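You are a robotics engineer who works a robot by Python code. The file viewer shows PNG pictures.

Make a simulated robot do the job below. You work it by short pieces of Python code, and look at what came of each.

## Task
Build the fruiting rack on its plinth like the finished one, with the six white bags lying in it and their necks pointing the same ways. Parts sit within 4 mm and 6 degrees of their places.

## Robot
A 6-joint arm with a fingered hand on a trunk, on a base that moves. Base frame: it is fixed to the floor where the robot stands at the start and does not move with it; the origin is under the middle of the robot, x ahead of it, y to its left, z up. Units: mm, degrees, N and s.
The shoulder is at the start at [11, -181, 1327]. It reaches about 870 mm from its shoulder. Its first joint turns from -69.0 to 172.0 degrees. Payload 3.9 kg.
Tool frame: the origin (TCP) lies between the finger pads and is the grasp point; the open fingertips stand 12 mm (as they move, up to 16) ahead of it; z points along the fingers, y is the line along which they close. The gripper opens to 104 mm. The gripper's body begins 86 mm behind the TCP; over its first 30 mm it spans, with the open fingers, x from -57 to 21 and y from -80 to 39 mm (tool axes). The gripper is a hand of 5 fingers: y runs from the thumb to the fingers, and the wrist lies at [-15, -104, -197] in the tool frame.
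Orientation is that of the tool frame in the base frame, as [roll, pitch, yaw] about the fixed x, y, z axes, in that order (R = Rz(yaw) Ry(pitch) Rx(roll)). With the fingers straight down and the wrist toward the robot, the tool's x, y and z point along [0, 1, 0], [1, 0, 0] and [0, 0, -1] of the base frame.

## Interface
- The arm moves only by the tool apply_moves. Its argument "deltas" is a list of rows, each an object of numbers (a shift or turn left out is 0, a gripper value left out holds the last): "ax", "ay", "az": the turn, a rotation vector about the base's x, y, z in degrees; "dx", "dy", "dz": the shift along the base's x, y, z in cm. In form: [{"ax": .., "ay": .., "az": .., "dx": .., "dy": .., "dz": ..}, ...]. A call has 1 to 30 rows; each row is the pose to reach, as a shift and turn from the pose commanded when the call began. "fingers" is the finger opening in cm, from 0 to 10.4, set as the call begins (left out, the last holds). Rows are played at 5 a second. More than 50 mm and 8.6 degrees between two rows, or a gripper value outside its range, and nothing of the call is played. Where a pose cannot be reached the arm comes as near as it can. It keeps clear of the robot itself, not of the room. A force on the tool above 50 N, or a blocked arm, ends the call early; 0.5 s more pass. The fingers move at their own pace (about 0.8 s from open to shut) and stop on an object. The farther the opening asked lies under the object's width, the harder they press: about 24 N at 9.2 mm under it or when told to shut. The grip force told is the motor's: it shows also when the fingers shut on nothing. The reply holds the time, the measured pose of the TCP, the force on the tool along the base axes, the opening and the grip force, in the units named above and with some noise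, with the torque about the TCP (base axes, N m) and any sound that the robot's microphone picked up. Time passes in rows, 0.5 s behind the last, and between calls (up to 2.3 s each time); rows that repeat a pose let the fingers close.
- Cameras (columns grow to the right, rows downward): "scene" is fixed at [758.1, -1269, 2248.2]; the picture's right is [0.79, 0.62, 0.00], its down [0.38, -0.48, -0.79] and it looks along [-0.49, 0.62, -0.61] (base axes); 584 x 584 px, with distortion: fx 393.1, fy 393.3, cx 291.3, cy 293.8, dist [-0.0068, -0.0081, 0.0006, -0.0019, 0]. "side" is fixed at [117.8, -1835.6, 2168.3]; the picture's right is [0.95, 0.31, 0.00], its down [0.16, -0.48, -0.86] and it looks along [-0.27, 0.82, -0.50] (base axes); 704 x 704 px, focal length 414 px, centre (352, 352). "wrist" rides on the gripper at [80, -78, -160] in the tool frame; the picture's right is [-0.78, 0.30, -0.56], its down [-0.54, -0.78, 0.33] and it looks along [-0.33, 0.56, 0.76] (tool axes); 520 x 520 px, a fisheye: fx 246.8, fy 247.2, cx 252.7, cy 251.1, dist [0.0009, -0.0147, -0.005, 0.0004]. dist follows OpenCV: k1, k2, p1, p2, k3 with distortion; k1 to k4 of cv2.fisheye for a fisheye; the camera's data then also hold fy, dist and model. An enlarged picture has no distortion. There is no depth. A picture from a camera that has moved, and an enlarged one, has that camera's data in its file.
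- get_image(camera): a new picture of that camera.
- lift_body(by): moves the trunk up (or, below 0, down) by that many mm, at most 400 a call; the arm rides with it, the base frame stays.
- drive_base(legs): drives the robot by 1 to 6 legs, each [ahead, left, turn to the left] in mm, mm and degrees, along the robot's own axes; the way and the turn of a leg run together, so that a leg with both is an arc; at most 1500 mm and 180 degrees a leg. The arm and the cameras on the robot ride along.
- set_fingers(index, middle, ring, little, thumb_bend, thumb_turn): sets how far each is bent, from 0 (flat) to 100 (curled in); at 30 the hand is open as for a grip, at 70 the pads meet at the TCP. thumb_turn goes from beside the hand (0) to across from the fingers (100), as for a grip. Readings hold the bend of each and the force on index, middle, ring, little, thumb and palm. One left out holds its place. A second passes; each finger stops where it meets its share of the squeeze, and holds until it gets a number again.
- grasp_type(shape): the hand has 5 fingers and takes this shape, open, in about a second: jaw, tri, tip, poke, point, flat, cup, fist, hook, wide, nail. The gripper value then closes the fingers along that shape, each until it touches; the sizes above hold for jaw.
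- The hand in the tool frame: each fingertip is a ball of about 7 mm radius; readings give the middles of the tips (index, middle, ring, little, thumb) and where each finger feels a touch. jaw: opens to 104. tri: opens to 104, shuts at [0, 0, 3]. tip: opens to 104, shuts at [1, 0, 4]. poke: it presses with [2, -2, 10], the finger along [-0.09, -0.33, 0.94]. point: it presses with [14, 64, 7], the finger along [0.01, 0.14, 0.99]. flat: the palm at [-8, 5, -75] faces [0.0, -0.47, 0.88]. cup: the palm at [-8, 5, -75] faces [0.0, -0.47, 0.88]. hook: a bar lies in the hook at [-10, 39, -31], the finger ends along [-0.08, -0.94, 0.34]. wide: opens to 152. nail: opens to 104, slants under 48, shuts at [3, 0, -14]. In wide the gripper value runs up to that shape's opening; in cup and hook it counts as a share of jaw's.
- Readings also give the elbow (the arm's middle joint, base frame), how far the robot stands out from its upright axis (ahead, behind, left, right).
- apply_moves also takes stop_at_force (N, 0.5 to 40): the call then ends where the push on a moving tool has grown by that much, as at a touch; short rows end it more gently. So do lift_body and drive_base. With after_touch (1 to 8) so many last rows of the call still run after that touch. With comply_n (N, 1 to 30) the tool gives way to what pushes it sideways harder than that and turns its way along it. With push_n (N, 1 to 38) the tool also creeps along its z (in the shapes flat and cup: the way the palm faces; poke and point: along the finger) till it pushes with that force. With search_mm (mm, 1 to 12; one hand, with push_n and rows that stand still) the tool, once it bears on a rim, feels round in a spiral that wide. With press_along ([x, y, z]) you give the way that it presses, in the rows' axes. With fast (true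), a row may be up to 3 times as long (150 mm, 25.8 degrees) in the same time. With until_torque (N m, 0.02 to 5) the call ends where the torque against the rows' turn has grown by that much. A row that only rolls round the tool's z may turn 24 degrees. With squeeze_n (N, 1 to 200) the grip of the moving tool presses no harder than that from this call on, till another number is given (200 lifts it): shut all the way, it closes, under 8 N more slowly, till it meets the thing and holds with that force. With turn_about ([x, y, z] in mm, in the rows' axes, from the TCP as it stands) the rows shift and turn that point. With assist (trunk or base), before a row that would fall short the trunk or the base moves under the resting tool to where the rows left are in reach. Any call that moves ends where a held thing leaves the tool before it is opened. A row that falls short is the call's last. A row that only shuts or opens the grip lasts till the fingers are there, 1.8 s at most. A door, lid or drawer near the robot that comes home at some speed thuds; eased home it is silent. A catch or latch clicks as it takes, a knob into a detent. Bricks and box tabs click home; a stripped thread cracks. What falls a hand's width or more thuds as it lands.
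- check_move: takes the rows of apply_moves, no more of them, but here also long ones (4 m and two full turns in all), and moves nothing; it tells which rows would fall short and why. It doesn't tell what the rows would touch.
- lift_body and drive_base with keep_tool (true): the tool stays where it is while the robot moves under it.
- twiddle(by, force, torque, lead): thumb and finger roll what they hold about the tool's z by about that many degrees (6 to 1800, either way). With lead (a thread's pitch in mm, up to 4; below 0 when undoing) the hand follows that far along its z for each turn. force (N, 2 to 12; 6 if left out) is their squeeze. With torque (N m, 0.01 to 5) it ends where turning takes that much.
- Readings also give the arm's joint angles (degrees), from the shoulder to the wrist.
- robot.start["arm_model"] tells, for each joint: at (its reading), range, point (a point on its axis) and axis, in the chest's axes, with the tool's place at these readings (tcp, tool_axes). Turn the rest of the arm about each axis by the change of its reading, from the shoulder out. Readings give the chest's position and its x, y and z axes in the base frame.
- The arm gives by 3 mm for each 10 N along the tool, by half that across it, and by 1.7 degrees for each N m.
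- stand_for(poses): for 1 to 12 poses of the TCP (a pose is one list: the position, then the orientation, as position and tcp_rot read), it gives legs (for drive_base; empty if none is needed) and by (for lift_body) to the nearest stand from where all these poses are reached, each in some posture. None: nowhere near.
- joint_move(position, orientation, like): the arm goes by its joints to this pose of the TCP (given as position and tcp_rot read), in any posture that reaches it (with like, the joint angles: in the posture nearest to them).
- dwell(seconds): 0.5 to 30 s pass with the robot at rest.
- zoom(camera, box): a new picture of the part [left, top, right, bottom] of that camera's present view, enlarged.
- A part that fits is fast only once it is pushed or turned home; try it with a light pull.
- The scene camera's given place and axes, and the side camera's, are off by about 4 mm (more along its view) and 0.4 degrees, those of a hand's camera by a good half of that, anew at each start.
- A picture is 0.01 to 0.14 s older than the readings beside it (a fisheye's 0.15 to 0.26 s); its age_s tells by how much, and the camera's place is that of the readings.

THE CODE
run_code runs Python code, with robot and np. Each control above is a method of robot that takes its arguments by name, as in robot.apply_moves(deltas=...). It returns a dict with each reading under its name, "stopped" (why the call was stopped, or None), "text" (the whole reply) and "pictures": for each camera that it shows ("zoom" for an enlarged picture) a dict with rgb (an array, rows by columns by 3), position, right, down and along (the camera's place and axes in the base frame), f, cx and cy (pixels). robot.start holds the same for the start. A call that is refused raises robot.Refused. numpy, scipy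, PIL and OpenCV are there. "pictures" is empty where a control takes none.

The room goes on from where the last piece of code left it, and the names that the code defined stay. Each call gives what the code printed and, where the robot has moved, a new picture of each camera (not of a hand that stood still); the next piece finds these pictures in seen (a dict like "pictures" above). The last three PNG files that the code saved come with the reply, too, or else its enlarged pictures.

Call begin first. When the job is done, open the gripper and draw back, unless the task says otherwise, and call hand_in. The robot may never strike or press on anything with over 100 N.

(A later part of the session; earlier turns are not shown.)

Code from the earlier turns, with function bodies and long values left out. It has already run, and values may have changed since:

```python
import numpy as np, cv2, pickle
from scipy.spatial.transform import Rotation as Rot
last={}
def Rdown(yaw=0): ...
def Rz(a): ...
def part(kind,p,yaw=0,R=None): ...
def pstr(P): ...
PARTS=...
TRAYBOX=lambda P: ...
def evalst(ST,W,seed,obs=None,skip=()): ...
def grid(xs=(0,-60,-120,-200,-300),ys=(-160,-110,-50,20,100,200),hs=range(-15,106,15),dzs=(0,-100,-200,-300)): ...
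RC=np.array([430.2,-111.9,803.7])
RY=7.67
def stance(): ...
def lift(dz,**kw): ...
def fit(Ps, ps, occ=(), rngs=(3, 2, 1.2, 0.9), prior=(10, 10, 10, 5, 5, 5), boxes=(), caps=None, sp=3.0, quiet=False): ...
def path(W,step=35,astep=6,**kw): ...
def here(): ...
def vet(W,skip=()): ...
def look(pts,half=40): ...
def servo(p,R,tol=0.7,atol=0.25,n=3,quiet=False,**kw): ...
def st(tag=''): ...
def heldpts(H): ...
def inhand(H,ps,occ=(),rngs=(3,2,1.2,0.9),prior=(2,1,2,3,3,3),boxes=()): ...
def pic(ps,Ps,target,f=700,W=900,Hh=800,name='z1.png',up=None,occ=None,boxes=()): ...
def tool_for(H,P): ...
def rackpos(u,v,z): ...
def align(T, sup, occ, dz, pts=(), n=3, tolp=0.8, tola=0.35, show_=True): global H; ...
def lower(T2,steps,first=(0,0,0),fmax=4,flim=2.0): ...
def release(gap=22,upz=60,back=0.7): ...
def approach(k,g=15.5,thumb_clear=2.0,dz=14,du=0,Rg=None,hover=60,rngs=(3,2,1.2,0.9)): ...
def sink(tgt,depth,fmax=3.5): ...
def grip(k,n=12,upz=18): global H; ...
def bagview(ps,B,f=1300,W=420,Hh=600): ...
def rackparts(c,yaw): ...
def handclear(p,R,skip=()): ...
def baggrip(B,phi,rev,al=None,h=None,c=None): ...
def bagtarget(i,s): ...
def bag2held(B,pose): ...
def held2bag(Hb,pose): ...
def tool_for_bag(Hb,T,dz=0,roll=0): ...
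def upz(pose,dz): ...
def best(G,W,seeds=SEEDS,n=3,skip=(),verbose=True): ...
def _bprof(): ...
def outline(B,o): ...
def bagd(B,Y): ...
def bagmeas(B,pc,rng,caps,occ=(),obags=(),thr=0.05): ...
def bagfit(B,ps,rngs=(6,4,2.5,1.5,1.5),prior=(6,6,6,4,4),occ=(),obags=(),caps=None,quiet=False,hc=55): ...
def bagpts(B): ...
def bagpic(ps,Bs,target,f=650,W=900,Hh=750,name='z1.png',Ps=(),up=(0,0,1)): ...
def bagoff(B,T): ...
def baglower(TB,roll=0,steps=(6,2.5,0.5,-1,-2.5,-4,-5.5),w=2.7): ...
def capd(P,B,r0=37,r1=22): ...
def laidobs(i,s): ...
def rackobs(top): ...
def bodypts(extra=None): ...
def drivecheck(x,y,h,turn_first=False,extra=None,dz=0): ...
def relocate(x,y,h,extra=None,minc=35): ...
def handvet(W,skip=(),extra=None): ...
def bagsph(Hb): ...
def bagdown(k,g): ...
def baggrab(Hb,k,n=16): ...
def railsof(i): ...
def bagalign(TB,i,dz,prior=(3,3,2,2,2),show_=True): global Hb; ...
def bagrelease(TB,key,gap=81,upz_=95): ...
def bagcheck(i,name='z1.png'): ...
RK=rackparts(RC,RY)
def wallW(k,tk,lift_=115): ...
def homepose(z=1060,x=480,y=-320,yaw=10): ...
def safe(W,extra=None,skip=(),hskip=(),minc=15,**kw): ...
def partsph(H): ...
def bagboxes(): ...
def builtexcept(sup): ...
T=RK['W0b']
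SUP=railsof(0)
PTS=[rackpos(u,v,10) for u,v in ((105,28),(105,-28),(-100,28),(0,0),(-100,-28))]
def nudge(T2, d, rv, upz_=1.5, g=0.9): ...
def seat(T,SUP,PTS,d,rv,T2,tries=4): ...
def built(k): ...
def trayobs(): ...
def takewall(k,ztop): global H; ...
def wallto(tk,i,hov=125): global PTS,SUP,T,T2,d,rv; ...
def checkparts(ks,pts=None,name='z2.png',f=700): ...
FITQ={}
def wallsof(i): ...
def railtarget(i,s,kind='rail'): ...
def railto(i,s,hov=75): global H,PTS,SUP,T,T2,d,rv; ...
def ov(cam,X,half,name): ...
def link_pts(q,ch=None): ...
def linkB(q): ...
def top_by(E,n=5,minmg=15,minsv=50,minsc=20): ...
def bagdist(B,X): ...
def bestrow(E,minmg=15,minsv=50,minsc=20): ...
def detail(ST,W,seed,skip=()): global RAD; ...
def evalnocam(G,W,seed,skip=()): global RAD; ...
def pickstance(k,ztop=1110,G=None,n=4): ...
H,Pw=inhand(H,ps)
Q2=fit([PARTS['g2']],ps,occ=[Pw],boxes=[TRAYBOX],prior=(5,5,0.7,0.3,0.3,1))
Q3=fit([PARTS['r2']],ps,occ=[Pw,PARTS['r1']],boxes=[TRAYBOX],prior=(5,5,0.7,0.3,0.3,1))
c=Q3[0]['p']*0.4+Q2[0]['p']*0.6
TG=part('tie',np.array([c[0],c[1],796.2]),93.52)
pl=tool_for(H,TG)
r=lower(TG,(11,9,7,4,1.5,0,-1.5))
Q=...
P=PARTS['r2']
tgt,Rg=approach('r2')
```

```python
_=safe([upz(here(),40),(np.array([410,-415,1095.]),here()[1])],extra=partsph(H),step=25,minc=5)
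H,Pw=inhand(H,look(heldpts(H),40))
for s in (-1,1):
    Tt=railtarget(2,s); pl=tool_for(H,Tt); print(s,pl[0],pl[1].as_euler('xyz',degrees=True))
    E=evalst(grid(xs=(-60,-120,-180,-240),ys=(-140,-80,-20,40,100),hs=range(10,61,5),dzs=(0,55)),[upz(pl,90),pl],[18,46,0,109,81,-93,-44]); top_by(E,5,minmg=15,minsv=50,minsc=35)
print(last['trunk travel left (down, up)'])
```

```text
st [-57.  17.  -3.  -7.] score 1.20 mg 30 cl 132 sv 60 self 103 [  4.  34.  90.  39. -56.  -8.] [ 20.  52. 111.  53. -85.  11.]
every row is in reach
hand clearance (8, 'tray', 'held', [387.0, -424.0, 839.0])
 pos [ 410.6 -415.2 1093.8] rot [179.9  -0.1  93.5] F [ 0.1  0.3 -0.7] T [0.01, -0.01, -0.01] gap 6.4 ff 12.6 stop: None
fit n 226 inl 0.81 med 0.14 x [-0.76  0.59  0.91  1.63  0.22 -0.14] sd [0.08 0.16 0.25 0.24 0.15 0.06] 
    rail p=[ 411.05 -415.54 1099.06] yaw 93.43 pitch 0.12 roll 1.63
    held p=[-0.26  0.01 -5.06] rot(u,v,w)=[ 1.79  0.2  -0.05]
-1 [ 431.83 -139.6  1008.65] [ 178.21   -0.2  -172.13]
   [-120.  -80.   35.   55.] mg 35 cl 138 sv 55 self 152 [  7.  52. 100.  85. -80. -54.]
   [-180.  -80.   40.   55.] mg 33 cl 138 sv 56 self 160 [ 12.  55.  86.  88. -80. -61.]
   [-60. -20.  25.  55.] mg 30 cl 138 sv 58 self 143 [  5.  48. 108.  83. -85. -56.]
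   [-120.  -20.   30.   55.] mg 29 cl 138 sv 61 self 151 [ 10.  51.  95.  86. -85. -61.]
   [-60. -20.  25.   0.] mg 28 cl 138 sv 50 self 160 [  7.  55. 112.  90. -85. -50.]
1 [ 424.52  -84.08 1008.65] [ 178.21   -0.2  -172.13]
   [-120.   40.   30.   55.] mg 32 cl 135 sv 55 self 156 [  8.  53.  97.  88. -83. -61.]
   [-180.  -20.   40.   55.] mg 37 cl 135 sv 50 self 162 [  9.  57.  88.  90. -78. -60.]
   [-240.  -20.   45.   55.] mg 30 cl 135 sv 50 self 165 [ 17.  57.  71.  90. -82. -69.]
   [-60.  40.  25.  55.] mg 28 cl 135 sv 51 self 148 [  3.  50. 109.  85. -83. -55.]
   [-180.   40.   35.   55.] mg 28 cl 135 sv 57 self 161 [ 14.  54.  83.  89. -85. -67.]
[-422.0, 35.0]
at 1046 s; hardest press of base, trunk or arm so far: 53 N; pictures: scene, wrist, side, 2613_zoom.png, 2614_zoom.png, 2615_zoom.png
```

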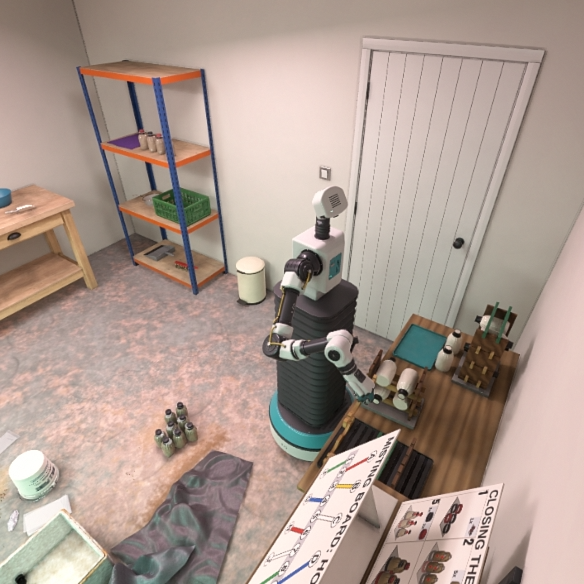

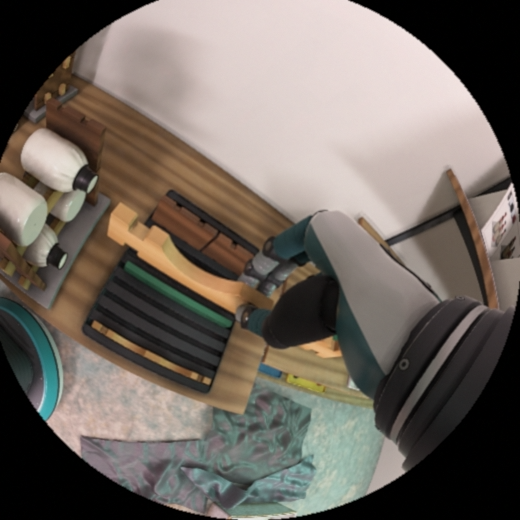

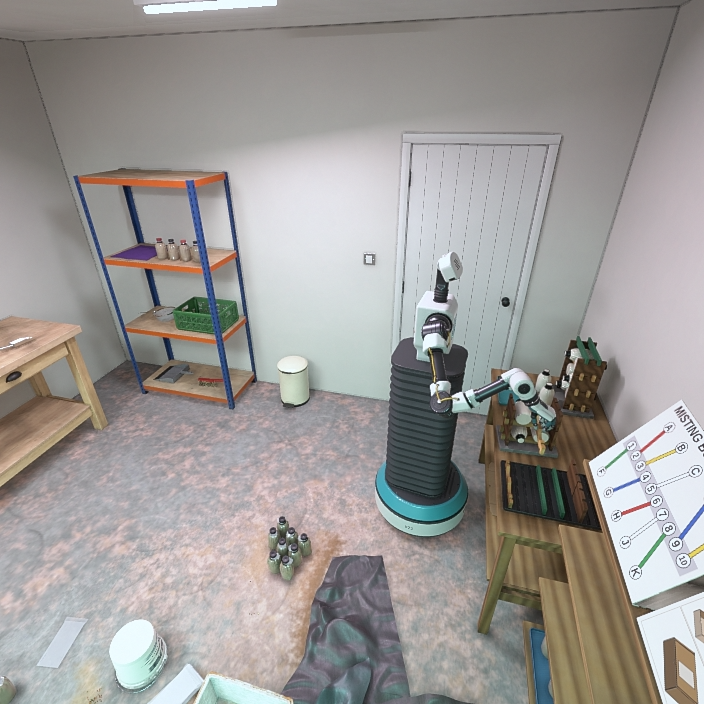

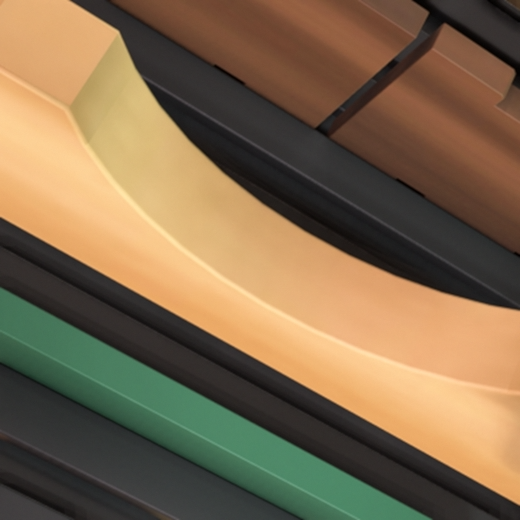

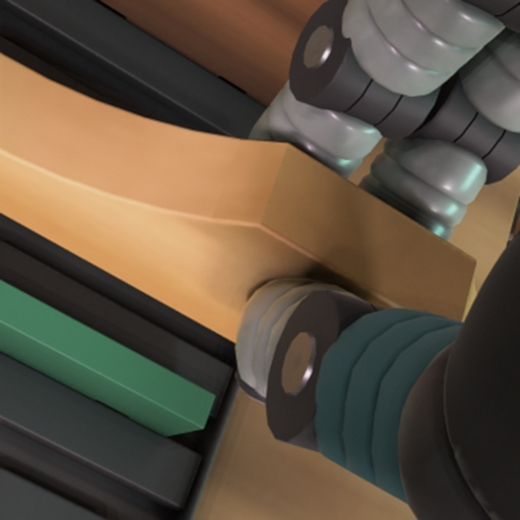

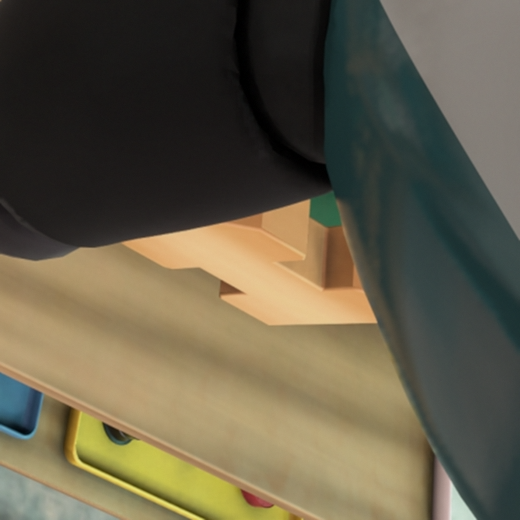

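```python
lift(20); print(stance(),here()[0])
for s in (-1,1):
    Tt=dict(RK['Ta' if s<0 else 'Tb']); pl=(Tt['p']+[0,0,-6],Rdown(RY+90))
    E=evalst(grid(xs=(-60,-120,-180,-240),ys=(-140,-80,-20,40,100),hs=range(10,61,5),dzs=(22,)),[upz(pl,60),pl],[18,46,0,109,81,-93,-44]); print('tie',s); top_by(E,3,minmg=10,minsv=40,minsc=35)
relocate(-115,-55,31,extra=partsph(H)); print(stance())
H,Pw=inhand(H,look(heldpts(H),40))
railto(2,-1)
```

```text
lift [-87.4, 9.8, 1343.3] pos [ 411.3 -414.8 1122. ] rot [180.   -0.1  93.5] F [ 0.2  1.3 -0.1] T [0.0, 0.01, 0.02] gap 6.3 ff 13.2 stop: None
[-57.2  17.   -2.9  16.7] [ 411.3 -414.8 1122. ]
tie -1
   [-120.  -80.   35.   22.] mg 25 cl 227 sv 49 self 172 [ 15.  64. 109.  96. -84. -41.]
   [-60. -80.  30.  22.] mg 23 cl 227 sv 49 self 167 [ 13.  60. 120.  92. -86. -34.]
   [-180.  -80.   40.   22.] mg 22 cl 227 sv 50 self 175 [ 19.  66.  95.  97. -86. -48.]
tie 1
   [-120.  -20.   35.   22.] mg 30 cl 225 sv 42 self 175 [ 12.  69. 110.  99. -80. -41.]
   [-180.  -20.   40.   22.] mg 26 cl 225 sv 43 self 175 [ 15.  70.  97. 100. -82. -48.]
   [-60.  40.  25.  22.] mg 26 cl 221 sv 45 self 173 [ 12.  65. 117.  99. -84. -42.]
drive clearance (94, 'W1b') True tool ends at [ 514.7 -152.1 1122. ]
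drive [-116.0, -61.1, 31.2] pos [ 515.9 -147.6 1121.8] rot [-179.9    0.   127.8] F [ 0.7  0.6 -0.5] T [-0.01, -0.01, 0.0] gap 7.0 ff 13.1 stop: None
[-116.   -61.1   31.2   19. ]
fit n 223 inl 0.79 med 0.13 x [-0.19  0.03  0.06 -0.31 -0.18  0.25] sd [0.08 0.18 0.31 0.24 0.2  0.08] 
    rail p=[ 514.75 -147.89 1127.99] yaw 127.94 pitch -0.00 roll 1.52
    held p=[-0.44 -0.02 -5.11] rot(u,v,w)=[1.48 0.02 0.2 ]
st [-116.  -61.   31.   18.] score 1.10 mg 26 cl 173 sv 55 self 151 [ 22.  48. 110.  50. -88.  10.] [ 17.  57. 107.  92. -89. -44.]
every row is in reach
hand clearance (55, 'W1b', 'held', [432.0, -140.0, 1084.0])
 pos [ 430.2 -139.9 1081.4] rot [ 178.8    0.2 -172.5] F [ 0.1 -0.4 -0.7] T [-0.02, 0.01, 0.0] gap 7.1 ff 13.3 stop: None
0 held p=[-0.4   0.01 -5.1 ] rot(u,v,w)=[1.5  0.11 0.12] | support moved [-0.4   0.15  0.82] | off (along,across,up) [ 0.61 -0.45 73.86] rot [ 0.23  0.21 -0.26]
1 held p=[-0.68 -0.04 -4.82] rot(u,v,w)=[ 1.1  -0.09  1.02] | support moved [-0.55  0.41  0.75] | off (along,across,up) [-1.79 -0.17 34.09] rot [-0.3  -0.06  1.09]
0 held p=[-0.69 -0.04 -4.8 ] rot(u,v,w)=[ 1.09 -0.14  1.04] | support moved [-0.63  0.45  0.45] | off (along,across,up) [-1.86 -0.07 34.37] rot [-0.32 -0.1   1.13]
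1 held p=[-0.64  0.29 -4.77] rot(u,v,w)=[ 1.78 -0.18  0.95] | support moved [-0.16 -0.52  0.49] | off (along,across,up) [ 1.48  0.77 19.6 ] rot [ 0.34 -0.32  0.05]
2 held p=[-0.61  0.31 -4.82] rot(u,v,w)=[ 1.86 -0.06  0.9 ] | support moved [-0.17 -0.21  0.56] | off (along,across,up) [ 1.11 -0.25 20.29] rot [ 0.18  0.22 -0.51]
3 held p=[-0.41  0.17 -5.13] rot(u,v,w)=[2.   0.04 0.16] | support moved [ 0.14 -0.49 -0.1 ] | off (along,across,up) [-0.73  0.45 19.81] rot [ 0.17  0.32 -0.75]
at 1062 s; hardest press of base, trunk or arm so far: 53 N; pictures: scene, wrist, side, z1.png
```

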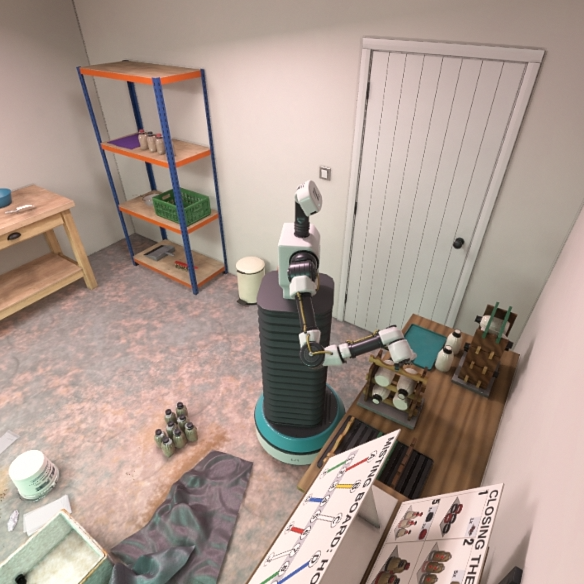

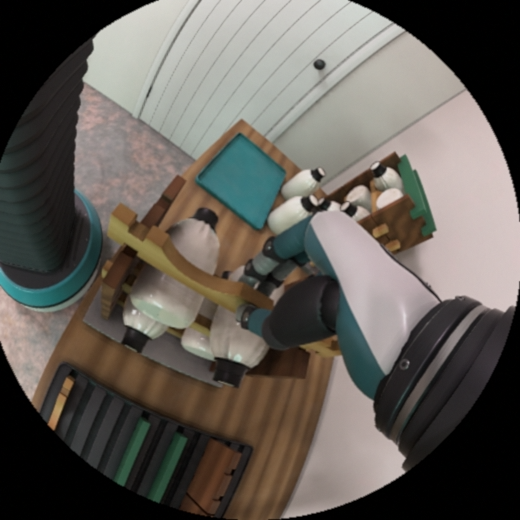

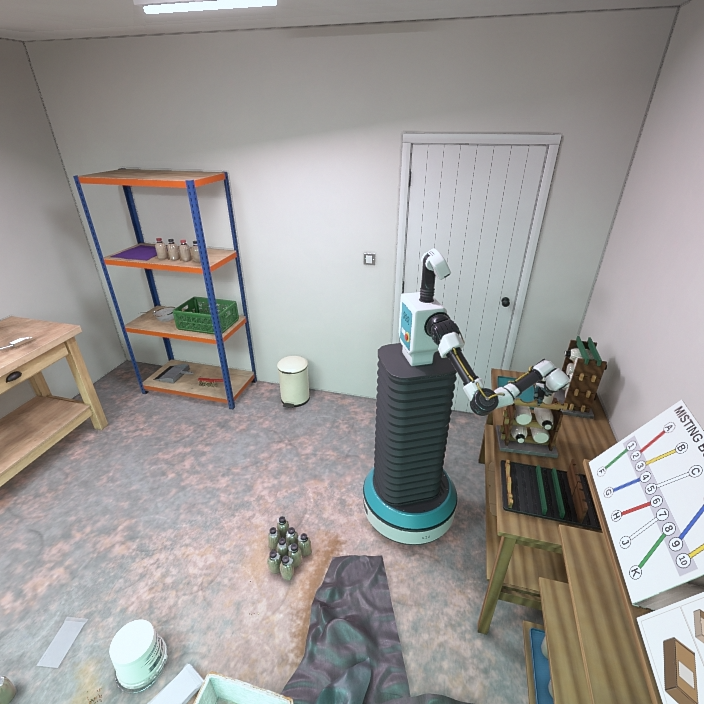

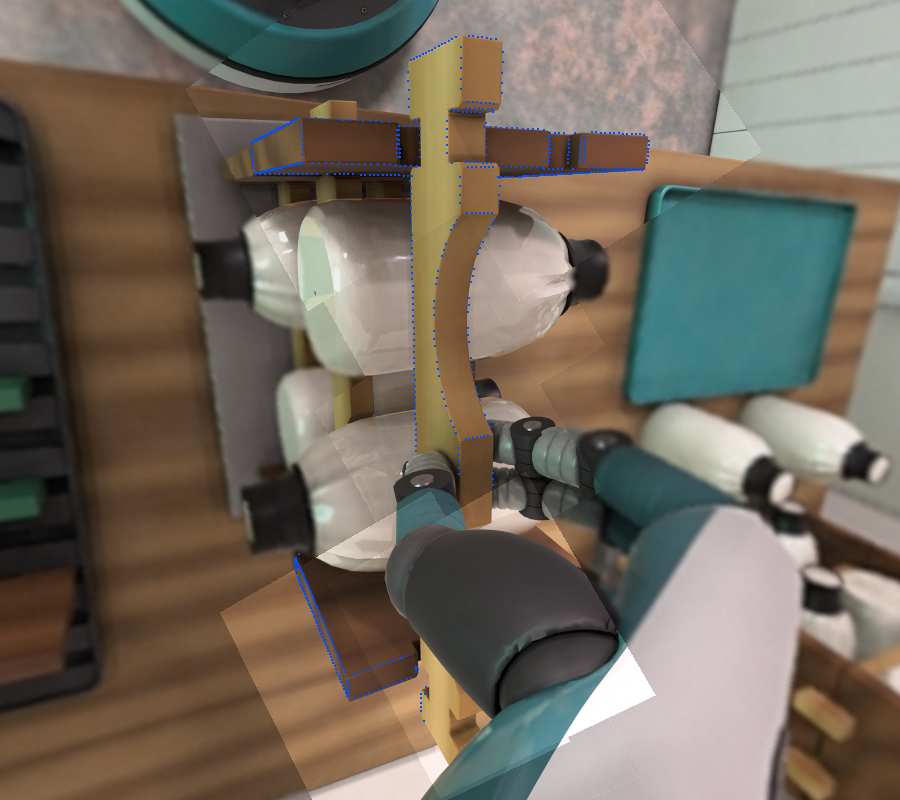

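```python
d,rv,T2=align(T,SUP,builtexcept(SUP),19,pts=PTS,n=4,show_=False)
if np.hypot(d[0],d[1])<1.3 and abs(rv[2])<0.5:
    ok,d,rv,T2=seat(T,SUP,PTS,d,rv,T2)
    if ok:
        release(22,90); built('R2a')
        Qs=checkparts(['R2a','W1a','W1b'])
```

```text
0 held p=[-0.42  0.17 -5.14] rot(u,v,w)=[2.02 0.08 0.16] | support moved [ 0.22 -0.43 -0.04] | off (along,across,up) [-0.65  0.53 19.74] rot [ 0.2   0.35 -0.77]
1 held p=[-0.42  0.19 -5.1 ] rot(u,v,w)=[1.98 0.04 0.18] | support moved [-0.67 -0.21  0.45] | off (along,across,up) [ 0.42 -0.19 19.17] rot [ 0.   -0.52  0.26]
off [ 0.14  0.28 14.76] F [-0.21 -0.13 -0.18] T [0.0, -0.03, 0.03] [6.9, 5.6, 12.5] 
off [-1.78 -0.69 11.07] F [ 0.25 -0.07 -0.35] T [0.0, 0.02, 0.01] [6.9, 5.6, 12.5] 
off [-0.09  0.03  7.15] F [-0.02 -0.03 -0.6 ] T [0.02, 0.0, -0.03] [6.2, 6.3, 12.3] 
off [-1.85  1.07  3.22] F [-0.33 -0.18 -0.45] T [-0.02, 0.01, -0.01] [5.9, 5.6, 11.5] 
off [-1.91  0.12  0.95] F [-0.32 -0.21 -0.42] T [0.0, 0.02, 0.01] [6.0, 5.6, 11.7] 
off [-0.87 -0.39 -0.22] F [ 0.4  -0.45  1.07] T [0.03, 0.01, -0.01] [6.0, 5.5, 12.3] 
off [-1.16 -0.3  -0.46] F [-0.25 -0.54  3.38] T [0.0, 0.01, -0.01] [6.1, 5.8, 12.4] 
0 held p=[-0.37  0.13 -5.17] rot(u,v,w)=[ 1.71  0.57 -0.13] | support moved [-0.07 -0.41  0.59] | off (along,across,up) [-0.54 -0.71 -0.54] rot [-0.31  0.15 -0.18]
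SEATED
open p [ 432.54 -139.42 1007.2 ] F [-0.04  0.01  0.77] T [-0.04, 0.0, -0.01] ff [0.0, 0.1, 0.0, 0.1, 0.0, 0.1] gap 21.8 tips [[8.5, 17.7, 3.5], [-8.3, 19.4, 3.8], [0.6, -19.0, 3.4]] 
R2a off [ 1.5   0.5  -0.43] [-0.55 -0.28  0.21]
W1a off [-0.28  1.75 -1.72] [-0.03 -0.1  -0.27]
W1b off [-0.39  1.61 -0.73] [ 0.12 -0.07 -0.06]
at 1083 s; hardest press of base, trunk or arm so far: 53 N; pictures: scene, wrist, side, z1.png, z2.png
```

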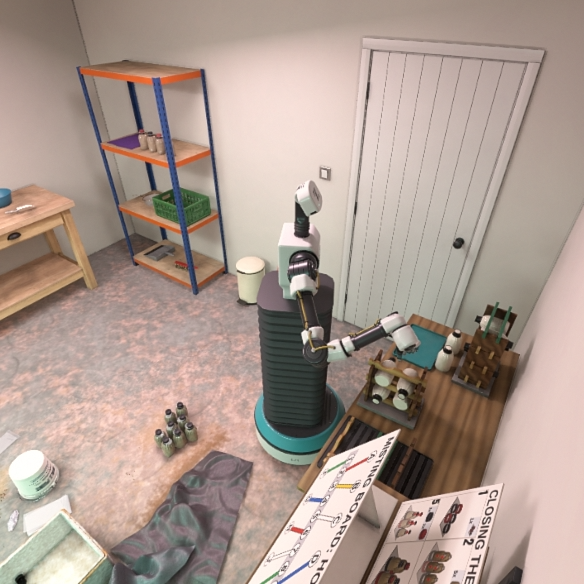

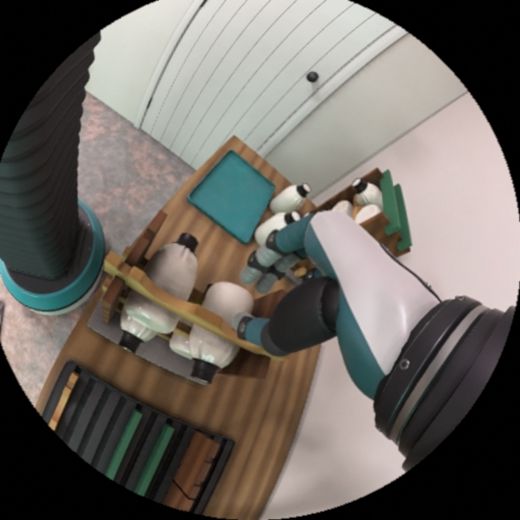

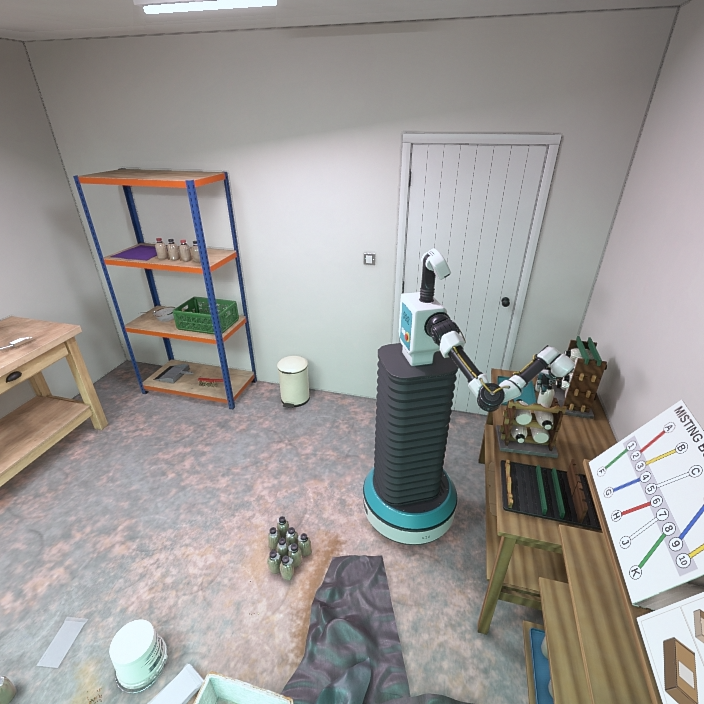

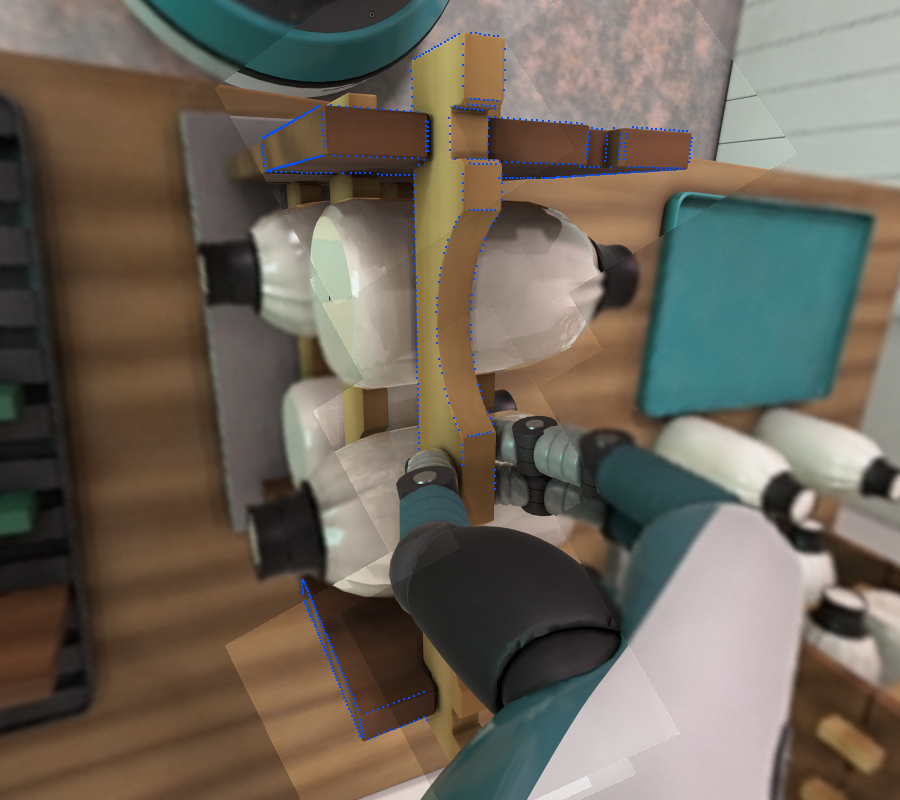

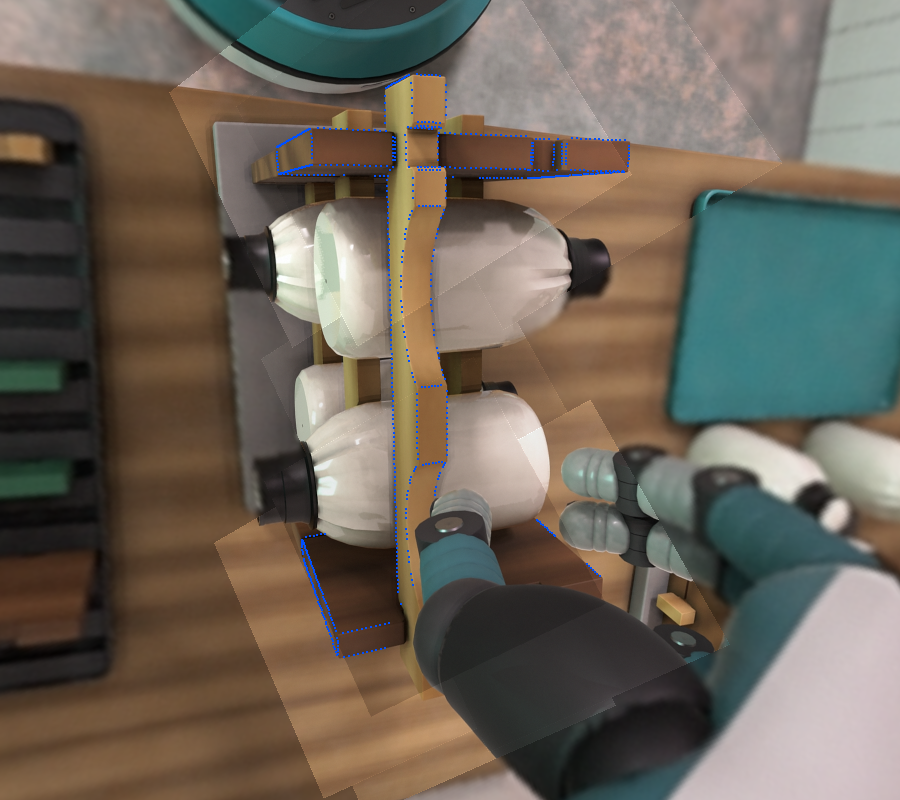

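```python
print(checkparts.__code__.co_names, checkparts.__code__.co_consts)
print(pstr(PARTS['plinth']),pstr(PARTS['sillL']),pstr(PARTS['sillR']))
def uvw(X): return Rz(RY).T@(np.array(X)-RC)
def survey(keys,pts=None,name='z2.png',f=700,prior=(3,3,3,1.5,1.5,1.5)):
    if pts is None:
        pts=[rackpos(u,v,z) for u in (-110,0,110) for v in (-50,50) for z in (0,100,200,290)]
    ps=look(pts,45)
    out={}; Qs=[]
    for k in keys:
        P=PARTS[k]; occ=[PARTS[j] for j in PARTS if j!=k and (j in RK or j in('plinth','sillL','sillR'))]
        try: Q=fit([P],ps,occ=occ,boxes=bagboxes(),prior=prior,quiet=True)[0]
        except Exception as e: print(k,'err',e); continue
        N=RK.get(k,P); du=uvw(Q['p'])-uvw(N['p'])
        rv=Rz(RY).T@Rot.from_matrix(Q['R']@N['R'].T).as_rotvec(degrees=True)
        print('%-7s du,dv,dz'%k,du.round(1),'rot',rv.round(1),'n',FITQ['n'],'inl %.2f'%FITQ['inl']); out[k]=(du,rv,FITQ['n'],Q); Qs.append(Q)
    pic(ps,Qs,rackpos(0,0,130),f=f,name=name,boxes=bagboxes())
    return out
_=safe([(np.array([400,-230,1130.]),Rdown(80))])
sv_=survey(['plinth','R0a','W0a','W0b','R1a','W1a','W1b','R2a'])
```

```text
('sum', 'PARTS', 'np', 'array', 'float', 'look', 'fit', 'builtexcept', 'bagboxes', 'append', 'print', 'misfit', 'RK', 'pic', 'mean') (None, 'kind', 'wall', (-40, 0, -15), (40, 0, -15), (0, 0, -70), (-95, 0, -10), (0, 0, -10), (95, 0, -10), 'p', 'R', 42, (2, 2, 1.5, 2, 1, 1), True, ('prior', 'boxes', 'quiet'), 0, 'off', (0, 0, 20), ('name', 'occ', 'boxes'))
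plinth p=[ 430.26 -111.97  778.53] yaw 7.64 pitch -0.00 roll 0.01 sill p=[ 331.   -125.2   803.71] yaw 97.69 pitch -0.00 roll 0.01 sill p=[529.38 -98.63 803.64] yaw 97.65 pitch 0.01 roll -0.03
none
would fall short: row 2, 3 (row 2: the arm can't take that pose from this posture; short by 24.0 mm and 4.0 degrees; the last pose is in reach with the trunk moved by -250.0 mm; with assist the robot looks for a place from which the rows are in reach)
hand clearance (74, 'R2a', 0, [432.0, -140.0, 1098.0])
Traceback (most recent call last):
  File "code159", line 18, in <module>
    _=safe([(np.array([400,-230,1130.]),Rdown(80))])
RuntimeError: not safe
at 1083 s; hardest press of base, trunk or arm so far: 53 N; pictures: scene, wrist, side
```

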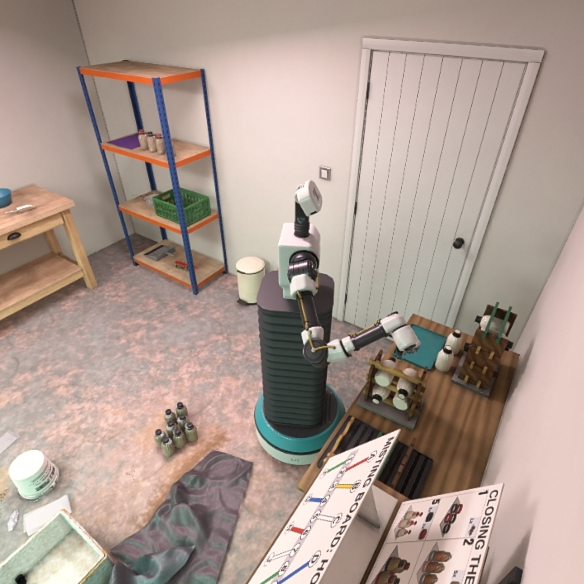

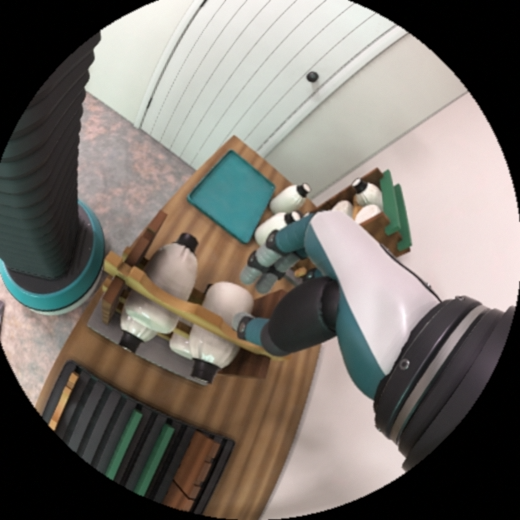

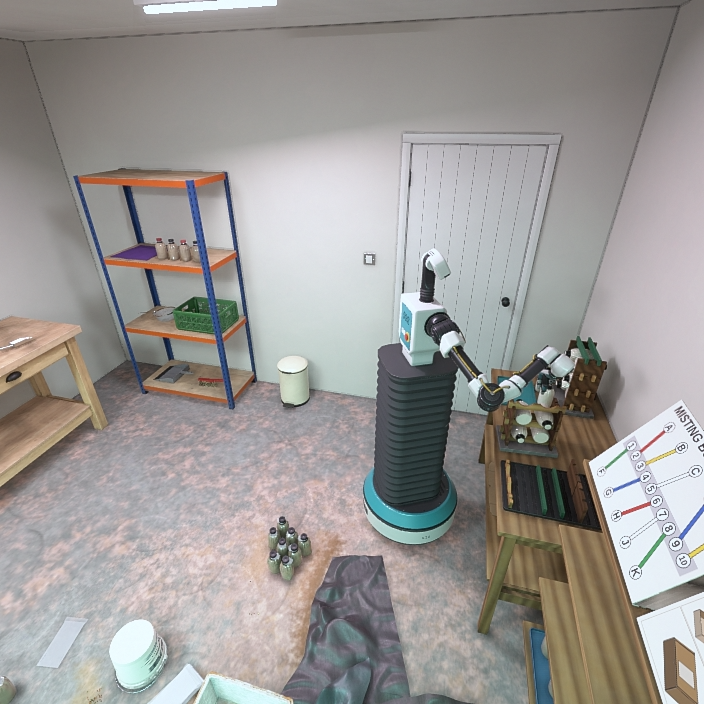

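```python
sv_=survey(['plinth','sillL','R0a','W0a','W0b','R1a','W1a','W1b','R2a'])
_=safe([(np.array([500,-170,1125.]),Rdown(35))])
R_=Rdown(3.5); x=PARTS['r1']['p']
W=[(x+[0,0,70],R_),(x+[0,0,-6],R_),(x+[0,0,70],R_),(np.r_[x[:2]+[50,0],1100],R_)]
E=evalst(grid(xs=(-20,-60,-120,-180,-240),ys=(-130,-90,-40,20,80),hs=range(-20,31,5),dzs=(20,)),W,[20,25,0,90,20,-70,0],skip=('tray',)); top_by(E,5,minmg=15,minsv=55,minsc=35)
```

```text
plinth  du,dv,dz [-0.1 -1.2  2.7] rot [ 2.9 -0.8 -0. ] n 241 inl 0.93
sillL   du,dv,dz [-1.4 -0.5  0.1] rot [ 0.5 -0.4  0.2] n 16 inl 1.00
R0a     du,dv,dz [-0.1 -0.5  1.5] rot [-0.1  0.6 -0.1] n 47 inl 0.77
W0a     du,dv,dz [-0.6 -0.4 -0.2] rot [0.5 0.  0.1] n 60 inl 0.93
W0b     du,dv,dz [-0.4 -0.2 -0.2] rot [ 0.3 -0.6  0.2] n 26 inl 0.85
R1a     du,dv,dz [-0.7 -1.   3. ] rot [0.4 0.4 0.3] n 57 inl 0.91
W1a     du,dv,dz [-1.1  0.  -0.2] rot [-0.5 -0.  -0.3] n 170 inl 0.82
W1b     du,dv,dz [-0.7  0.2 -0.5] rot [0.1 0.3 0.1] n 98 inl 0.96
R2a     du,dv,dz [-0.9  0.1  0.1] rot [0.6 0.4 0.2] n 194 inl 0.87
st [-116.  -61.   31.   18.] score 0.73 mg 25 cl 197 sv 36 self 166 [ 19.  58. 106.  94. -90. -43.] [ 14.  60. 115.  56. -80.  19.]
every row is in reach
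hand clearance (74, 'R2a', 0, [432.0, -140.0, 1098.0])
 pos [ 499.5 -169.2 1124.6] rot [-179.9   -0.1  124.9] F [0.9 0.3 0.4] T [-0.03, 0.04, -0.03] gap 21.8 ff 0.0 stop: None
   [-20.  80. -10.  20.] mg 32 cl 138 sv 72 self 91 [ 22.  49. 103.  56. -83.  -2.]
   [-120.   20.    0.   20.] mg 30 cl 138 sv 81 self 78 [ 27.  45.  98.  46. -85.   3.]
   [-120.  -40.    5.   20.] mg 33 cl 138 sv 61 self 76 [ 16.  52. 110.  47. -82.  17.]
   [-60.  80.  -5.  20.] mg 35 cl 138 sv 69 self 102 [ 22.  53.  98.  57. -80.  -1.]
   [-180.   20.    5.   20.] mg 32 cl 138 sv 67 self 88 [ 33.  44.  86.  44. -83.  -1.]
at 1086 s; hardest press of base, trunk or arm so far: 53 N; pictures: scene, wrist, side, z2.png
```

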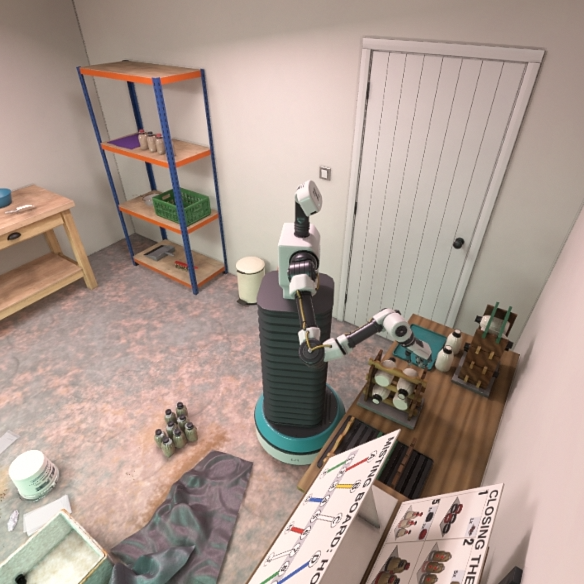

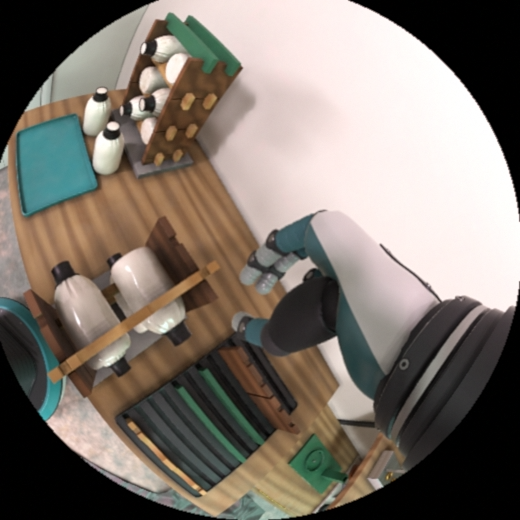

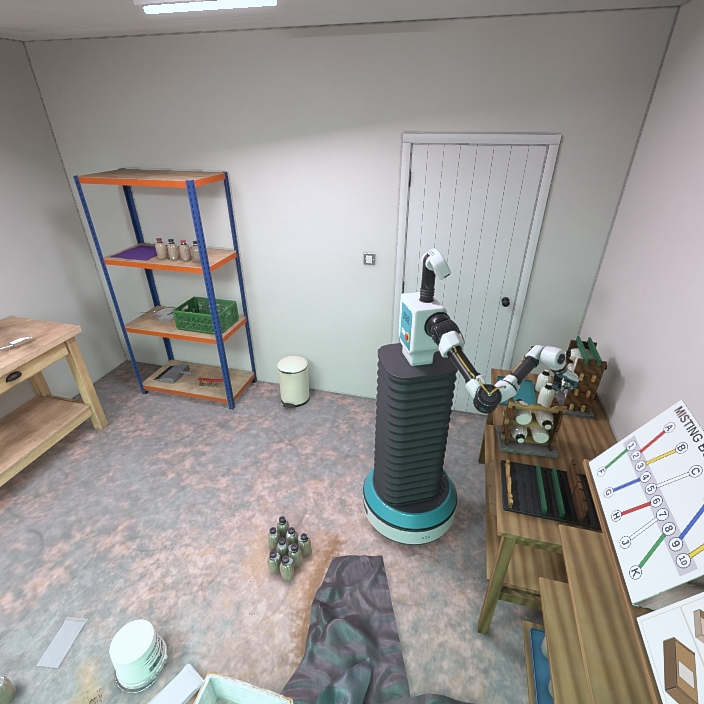

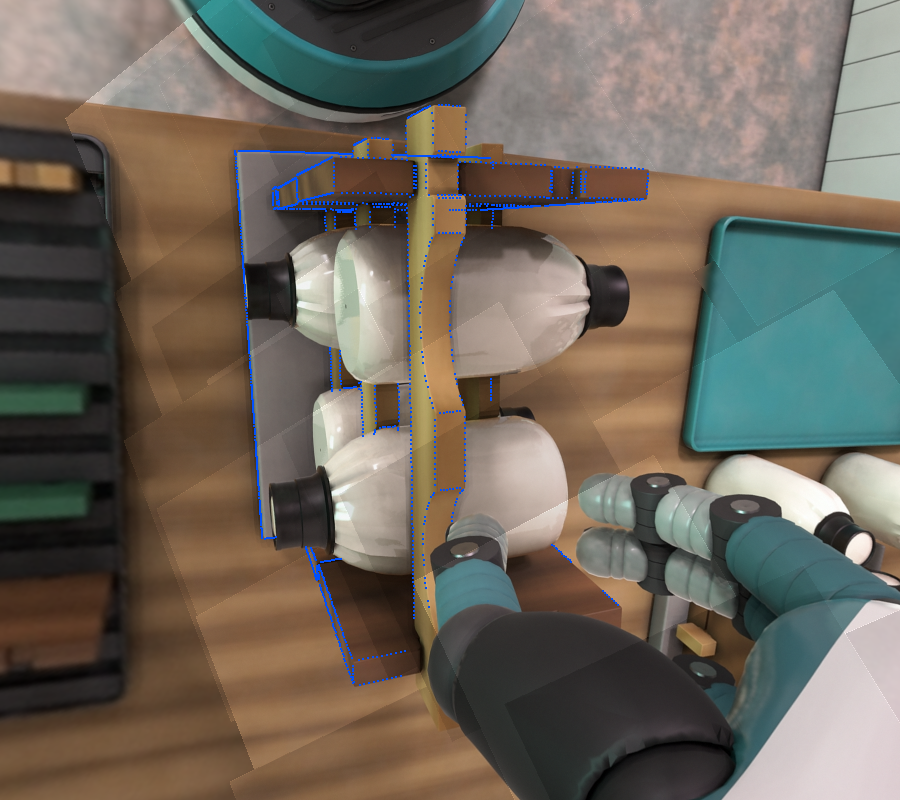

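```python
relocate(-110,10,1); print(stance())
P=PARTS['r1']
_=safe([(np.r_[P['p'][:2]+[30,0],1090],Rdown(3.5)),(P['p']+[0,0,80],Rdown(3.5))])
_=vet([(P['p']+[0,0,-6],Rdown(3.5))])
tgt,Rg=approach('r1',g=18,thumb_clear=None)
```

```text
drive clearance (101, 'R2a') True tool ends at [ 367.58 -393.04 1124.6 ]
drive [-108.8, 17.5, 1.7] pos [ 368.9 -390.9 1124.6] rot [-180.    -0.2   95.2] F [0.6 0.5 0.4] T [0.01, 0.03, 0.02] gap 21.8 ff 0.0 stop: None
[-108.8   17.5    1.7   17.4]
st [-109.   18.    2.   17.] score 0.68 mg 29 cl 146 sv 34 self 125 [ 10.  66. 115.  60. -74.  21.] [ -1.  41.  91.  42. -53.  -1.]
every row is in reach
hand clearance (68, 'tray', 7, [353.0, -424.0, 876.0])
 pos [ 353.4 -425.4  878. ] rot [179.9   0.2  93.2] F [-0.3  0.4  0.3] T [0.03, -0.03, 0.02] gap 21.8 ff 0.1 stop: None
st [-109.   17.    2.   17.] score 1.74 mg 53 cl 110 sv 87 self 94 [ -1.  41.  91.  41. -53.  -1.] [  4.  32.  75.  41. -45. -14.]
every row is in reach
 pos [ 351.  -425.1  821.1] rot [180.   -0.1  93.9] F [-0.4  0.4 -0.1] T [0.04, -0.04, -0.03] gap 21.8 ff 0.1 stop: None
real gap 19.8 [[9.0, 16.4, 3.9], [-8.8, 16.4, 3.9], [-0.7, -17.4, 2.9]]
fit n 122 inl 0.90 med 0.05 x [-1.07  0.96 -0.67  0.02  0.08  0.08] sd [0.08 0.13 0.27 0.26 0.19 0.07] 
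    rail p=[ 351.62 -425.05  795.8 ] yaw 93.58 pitch -0.05 roll -0.06
servo 2 at [ 352.04 -424.76  809.31] err [ 0.08 -0.26  0.49] [ 0.15 -0.08  0.11] F [0.7, 1.0, -0.8]
at 1097 s; hardest press of base, trunk or arm so far: 53 N; pictures: scene, wrist, side, z1.png
```

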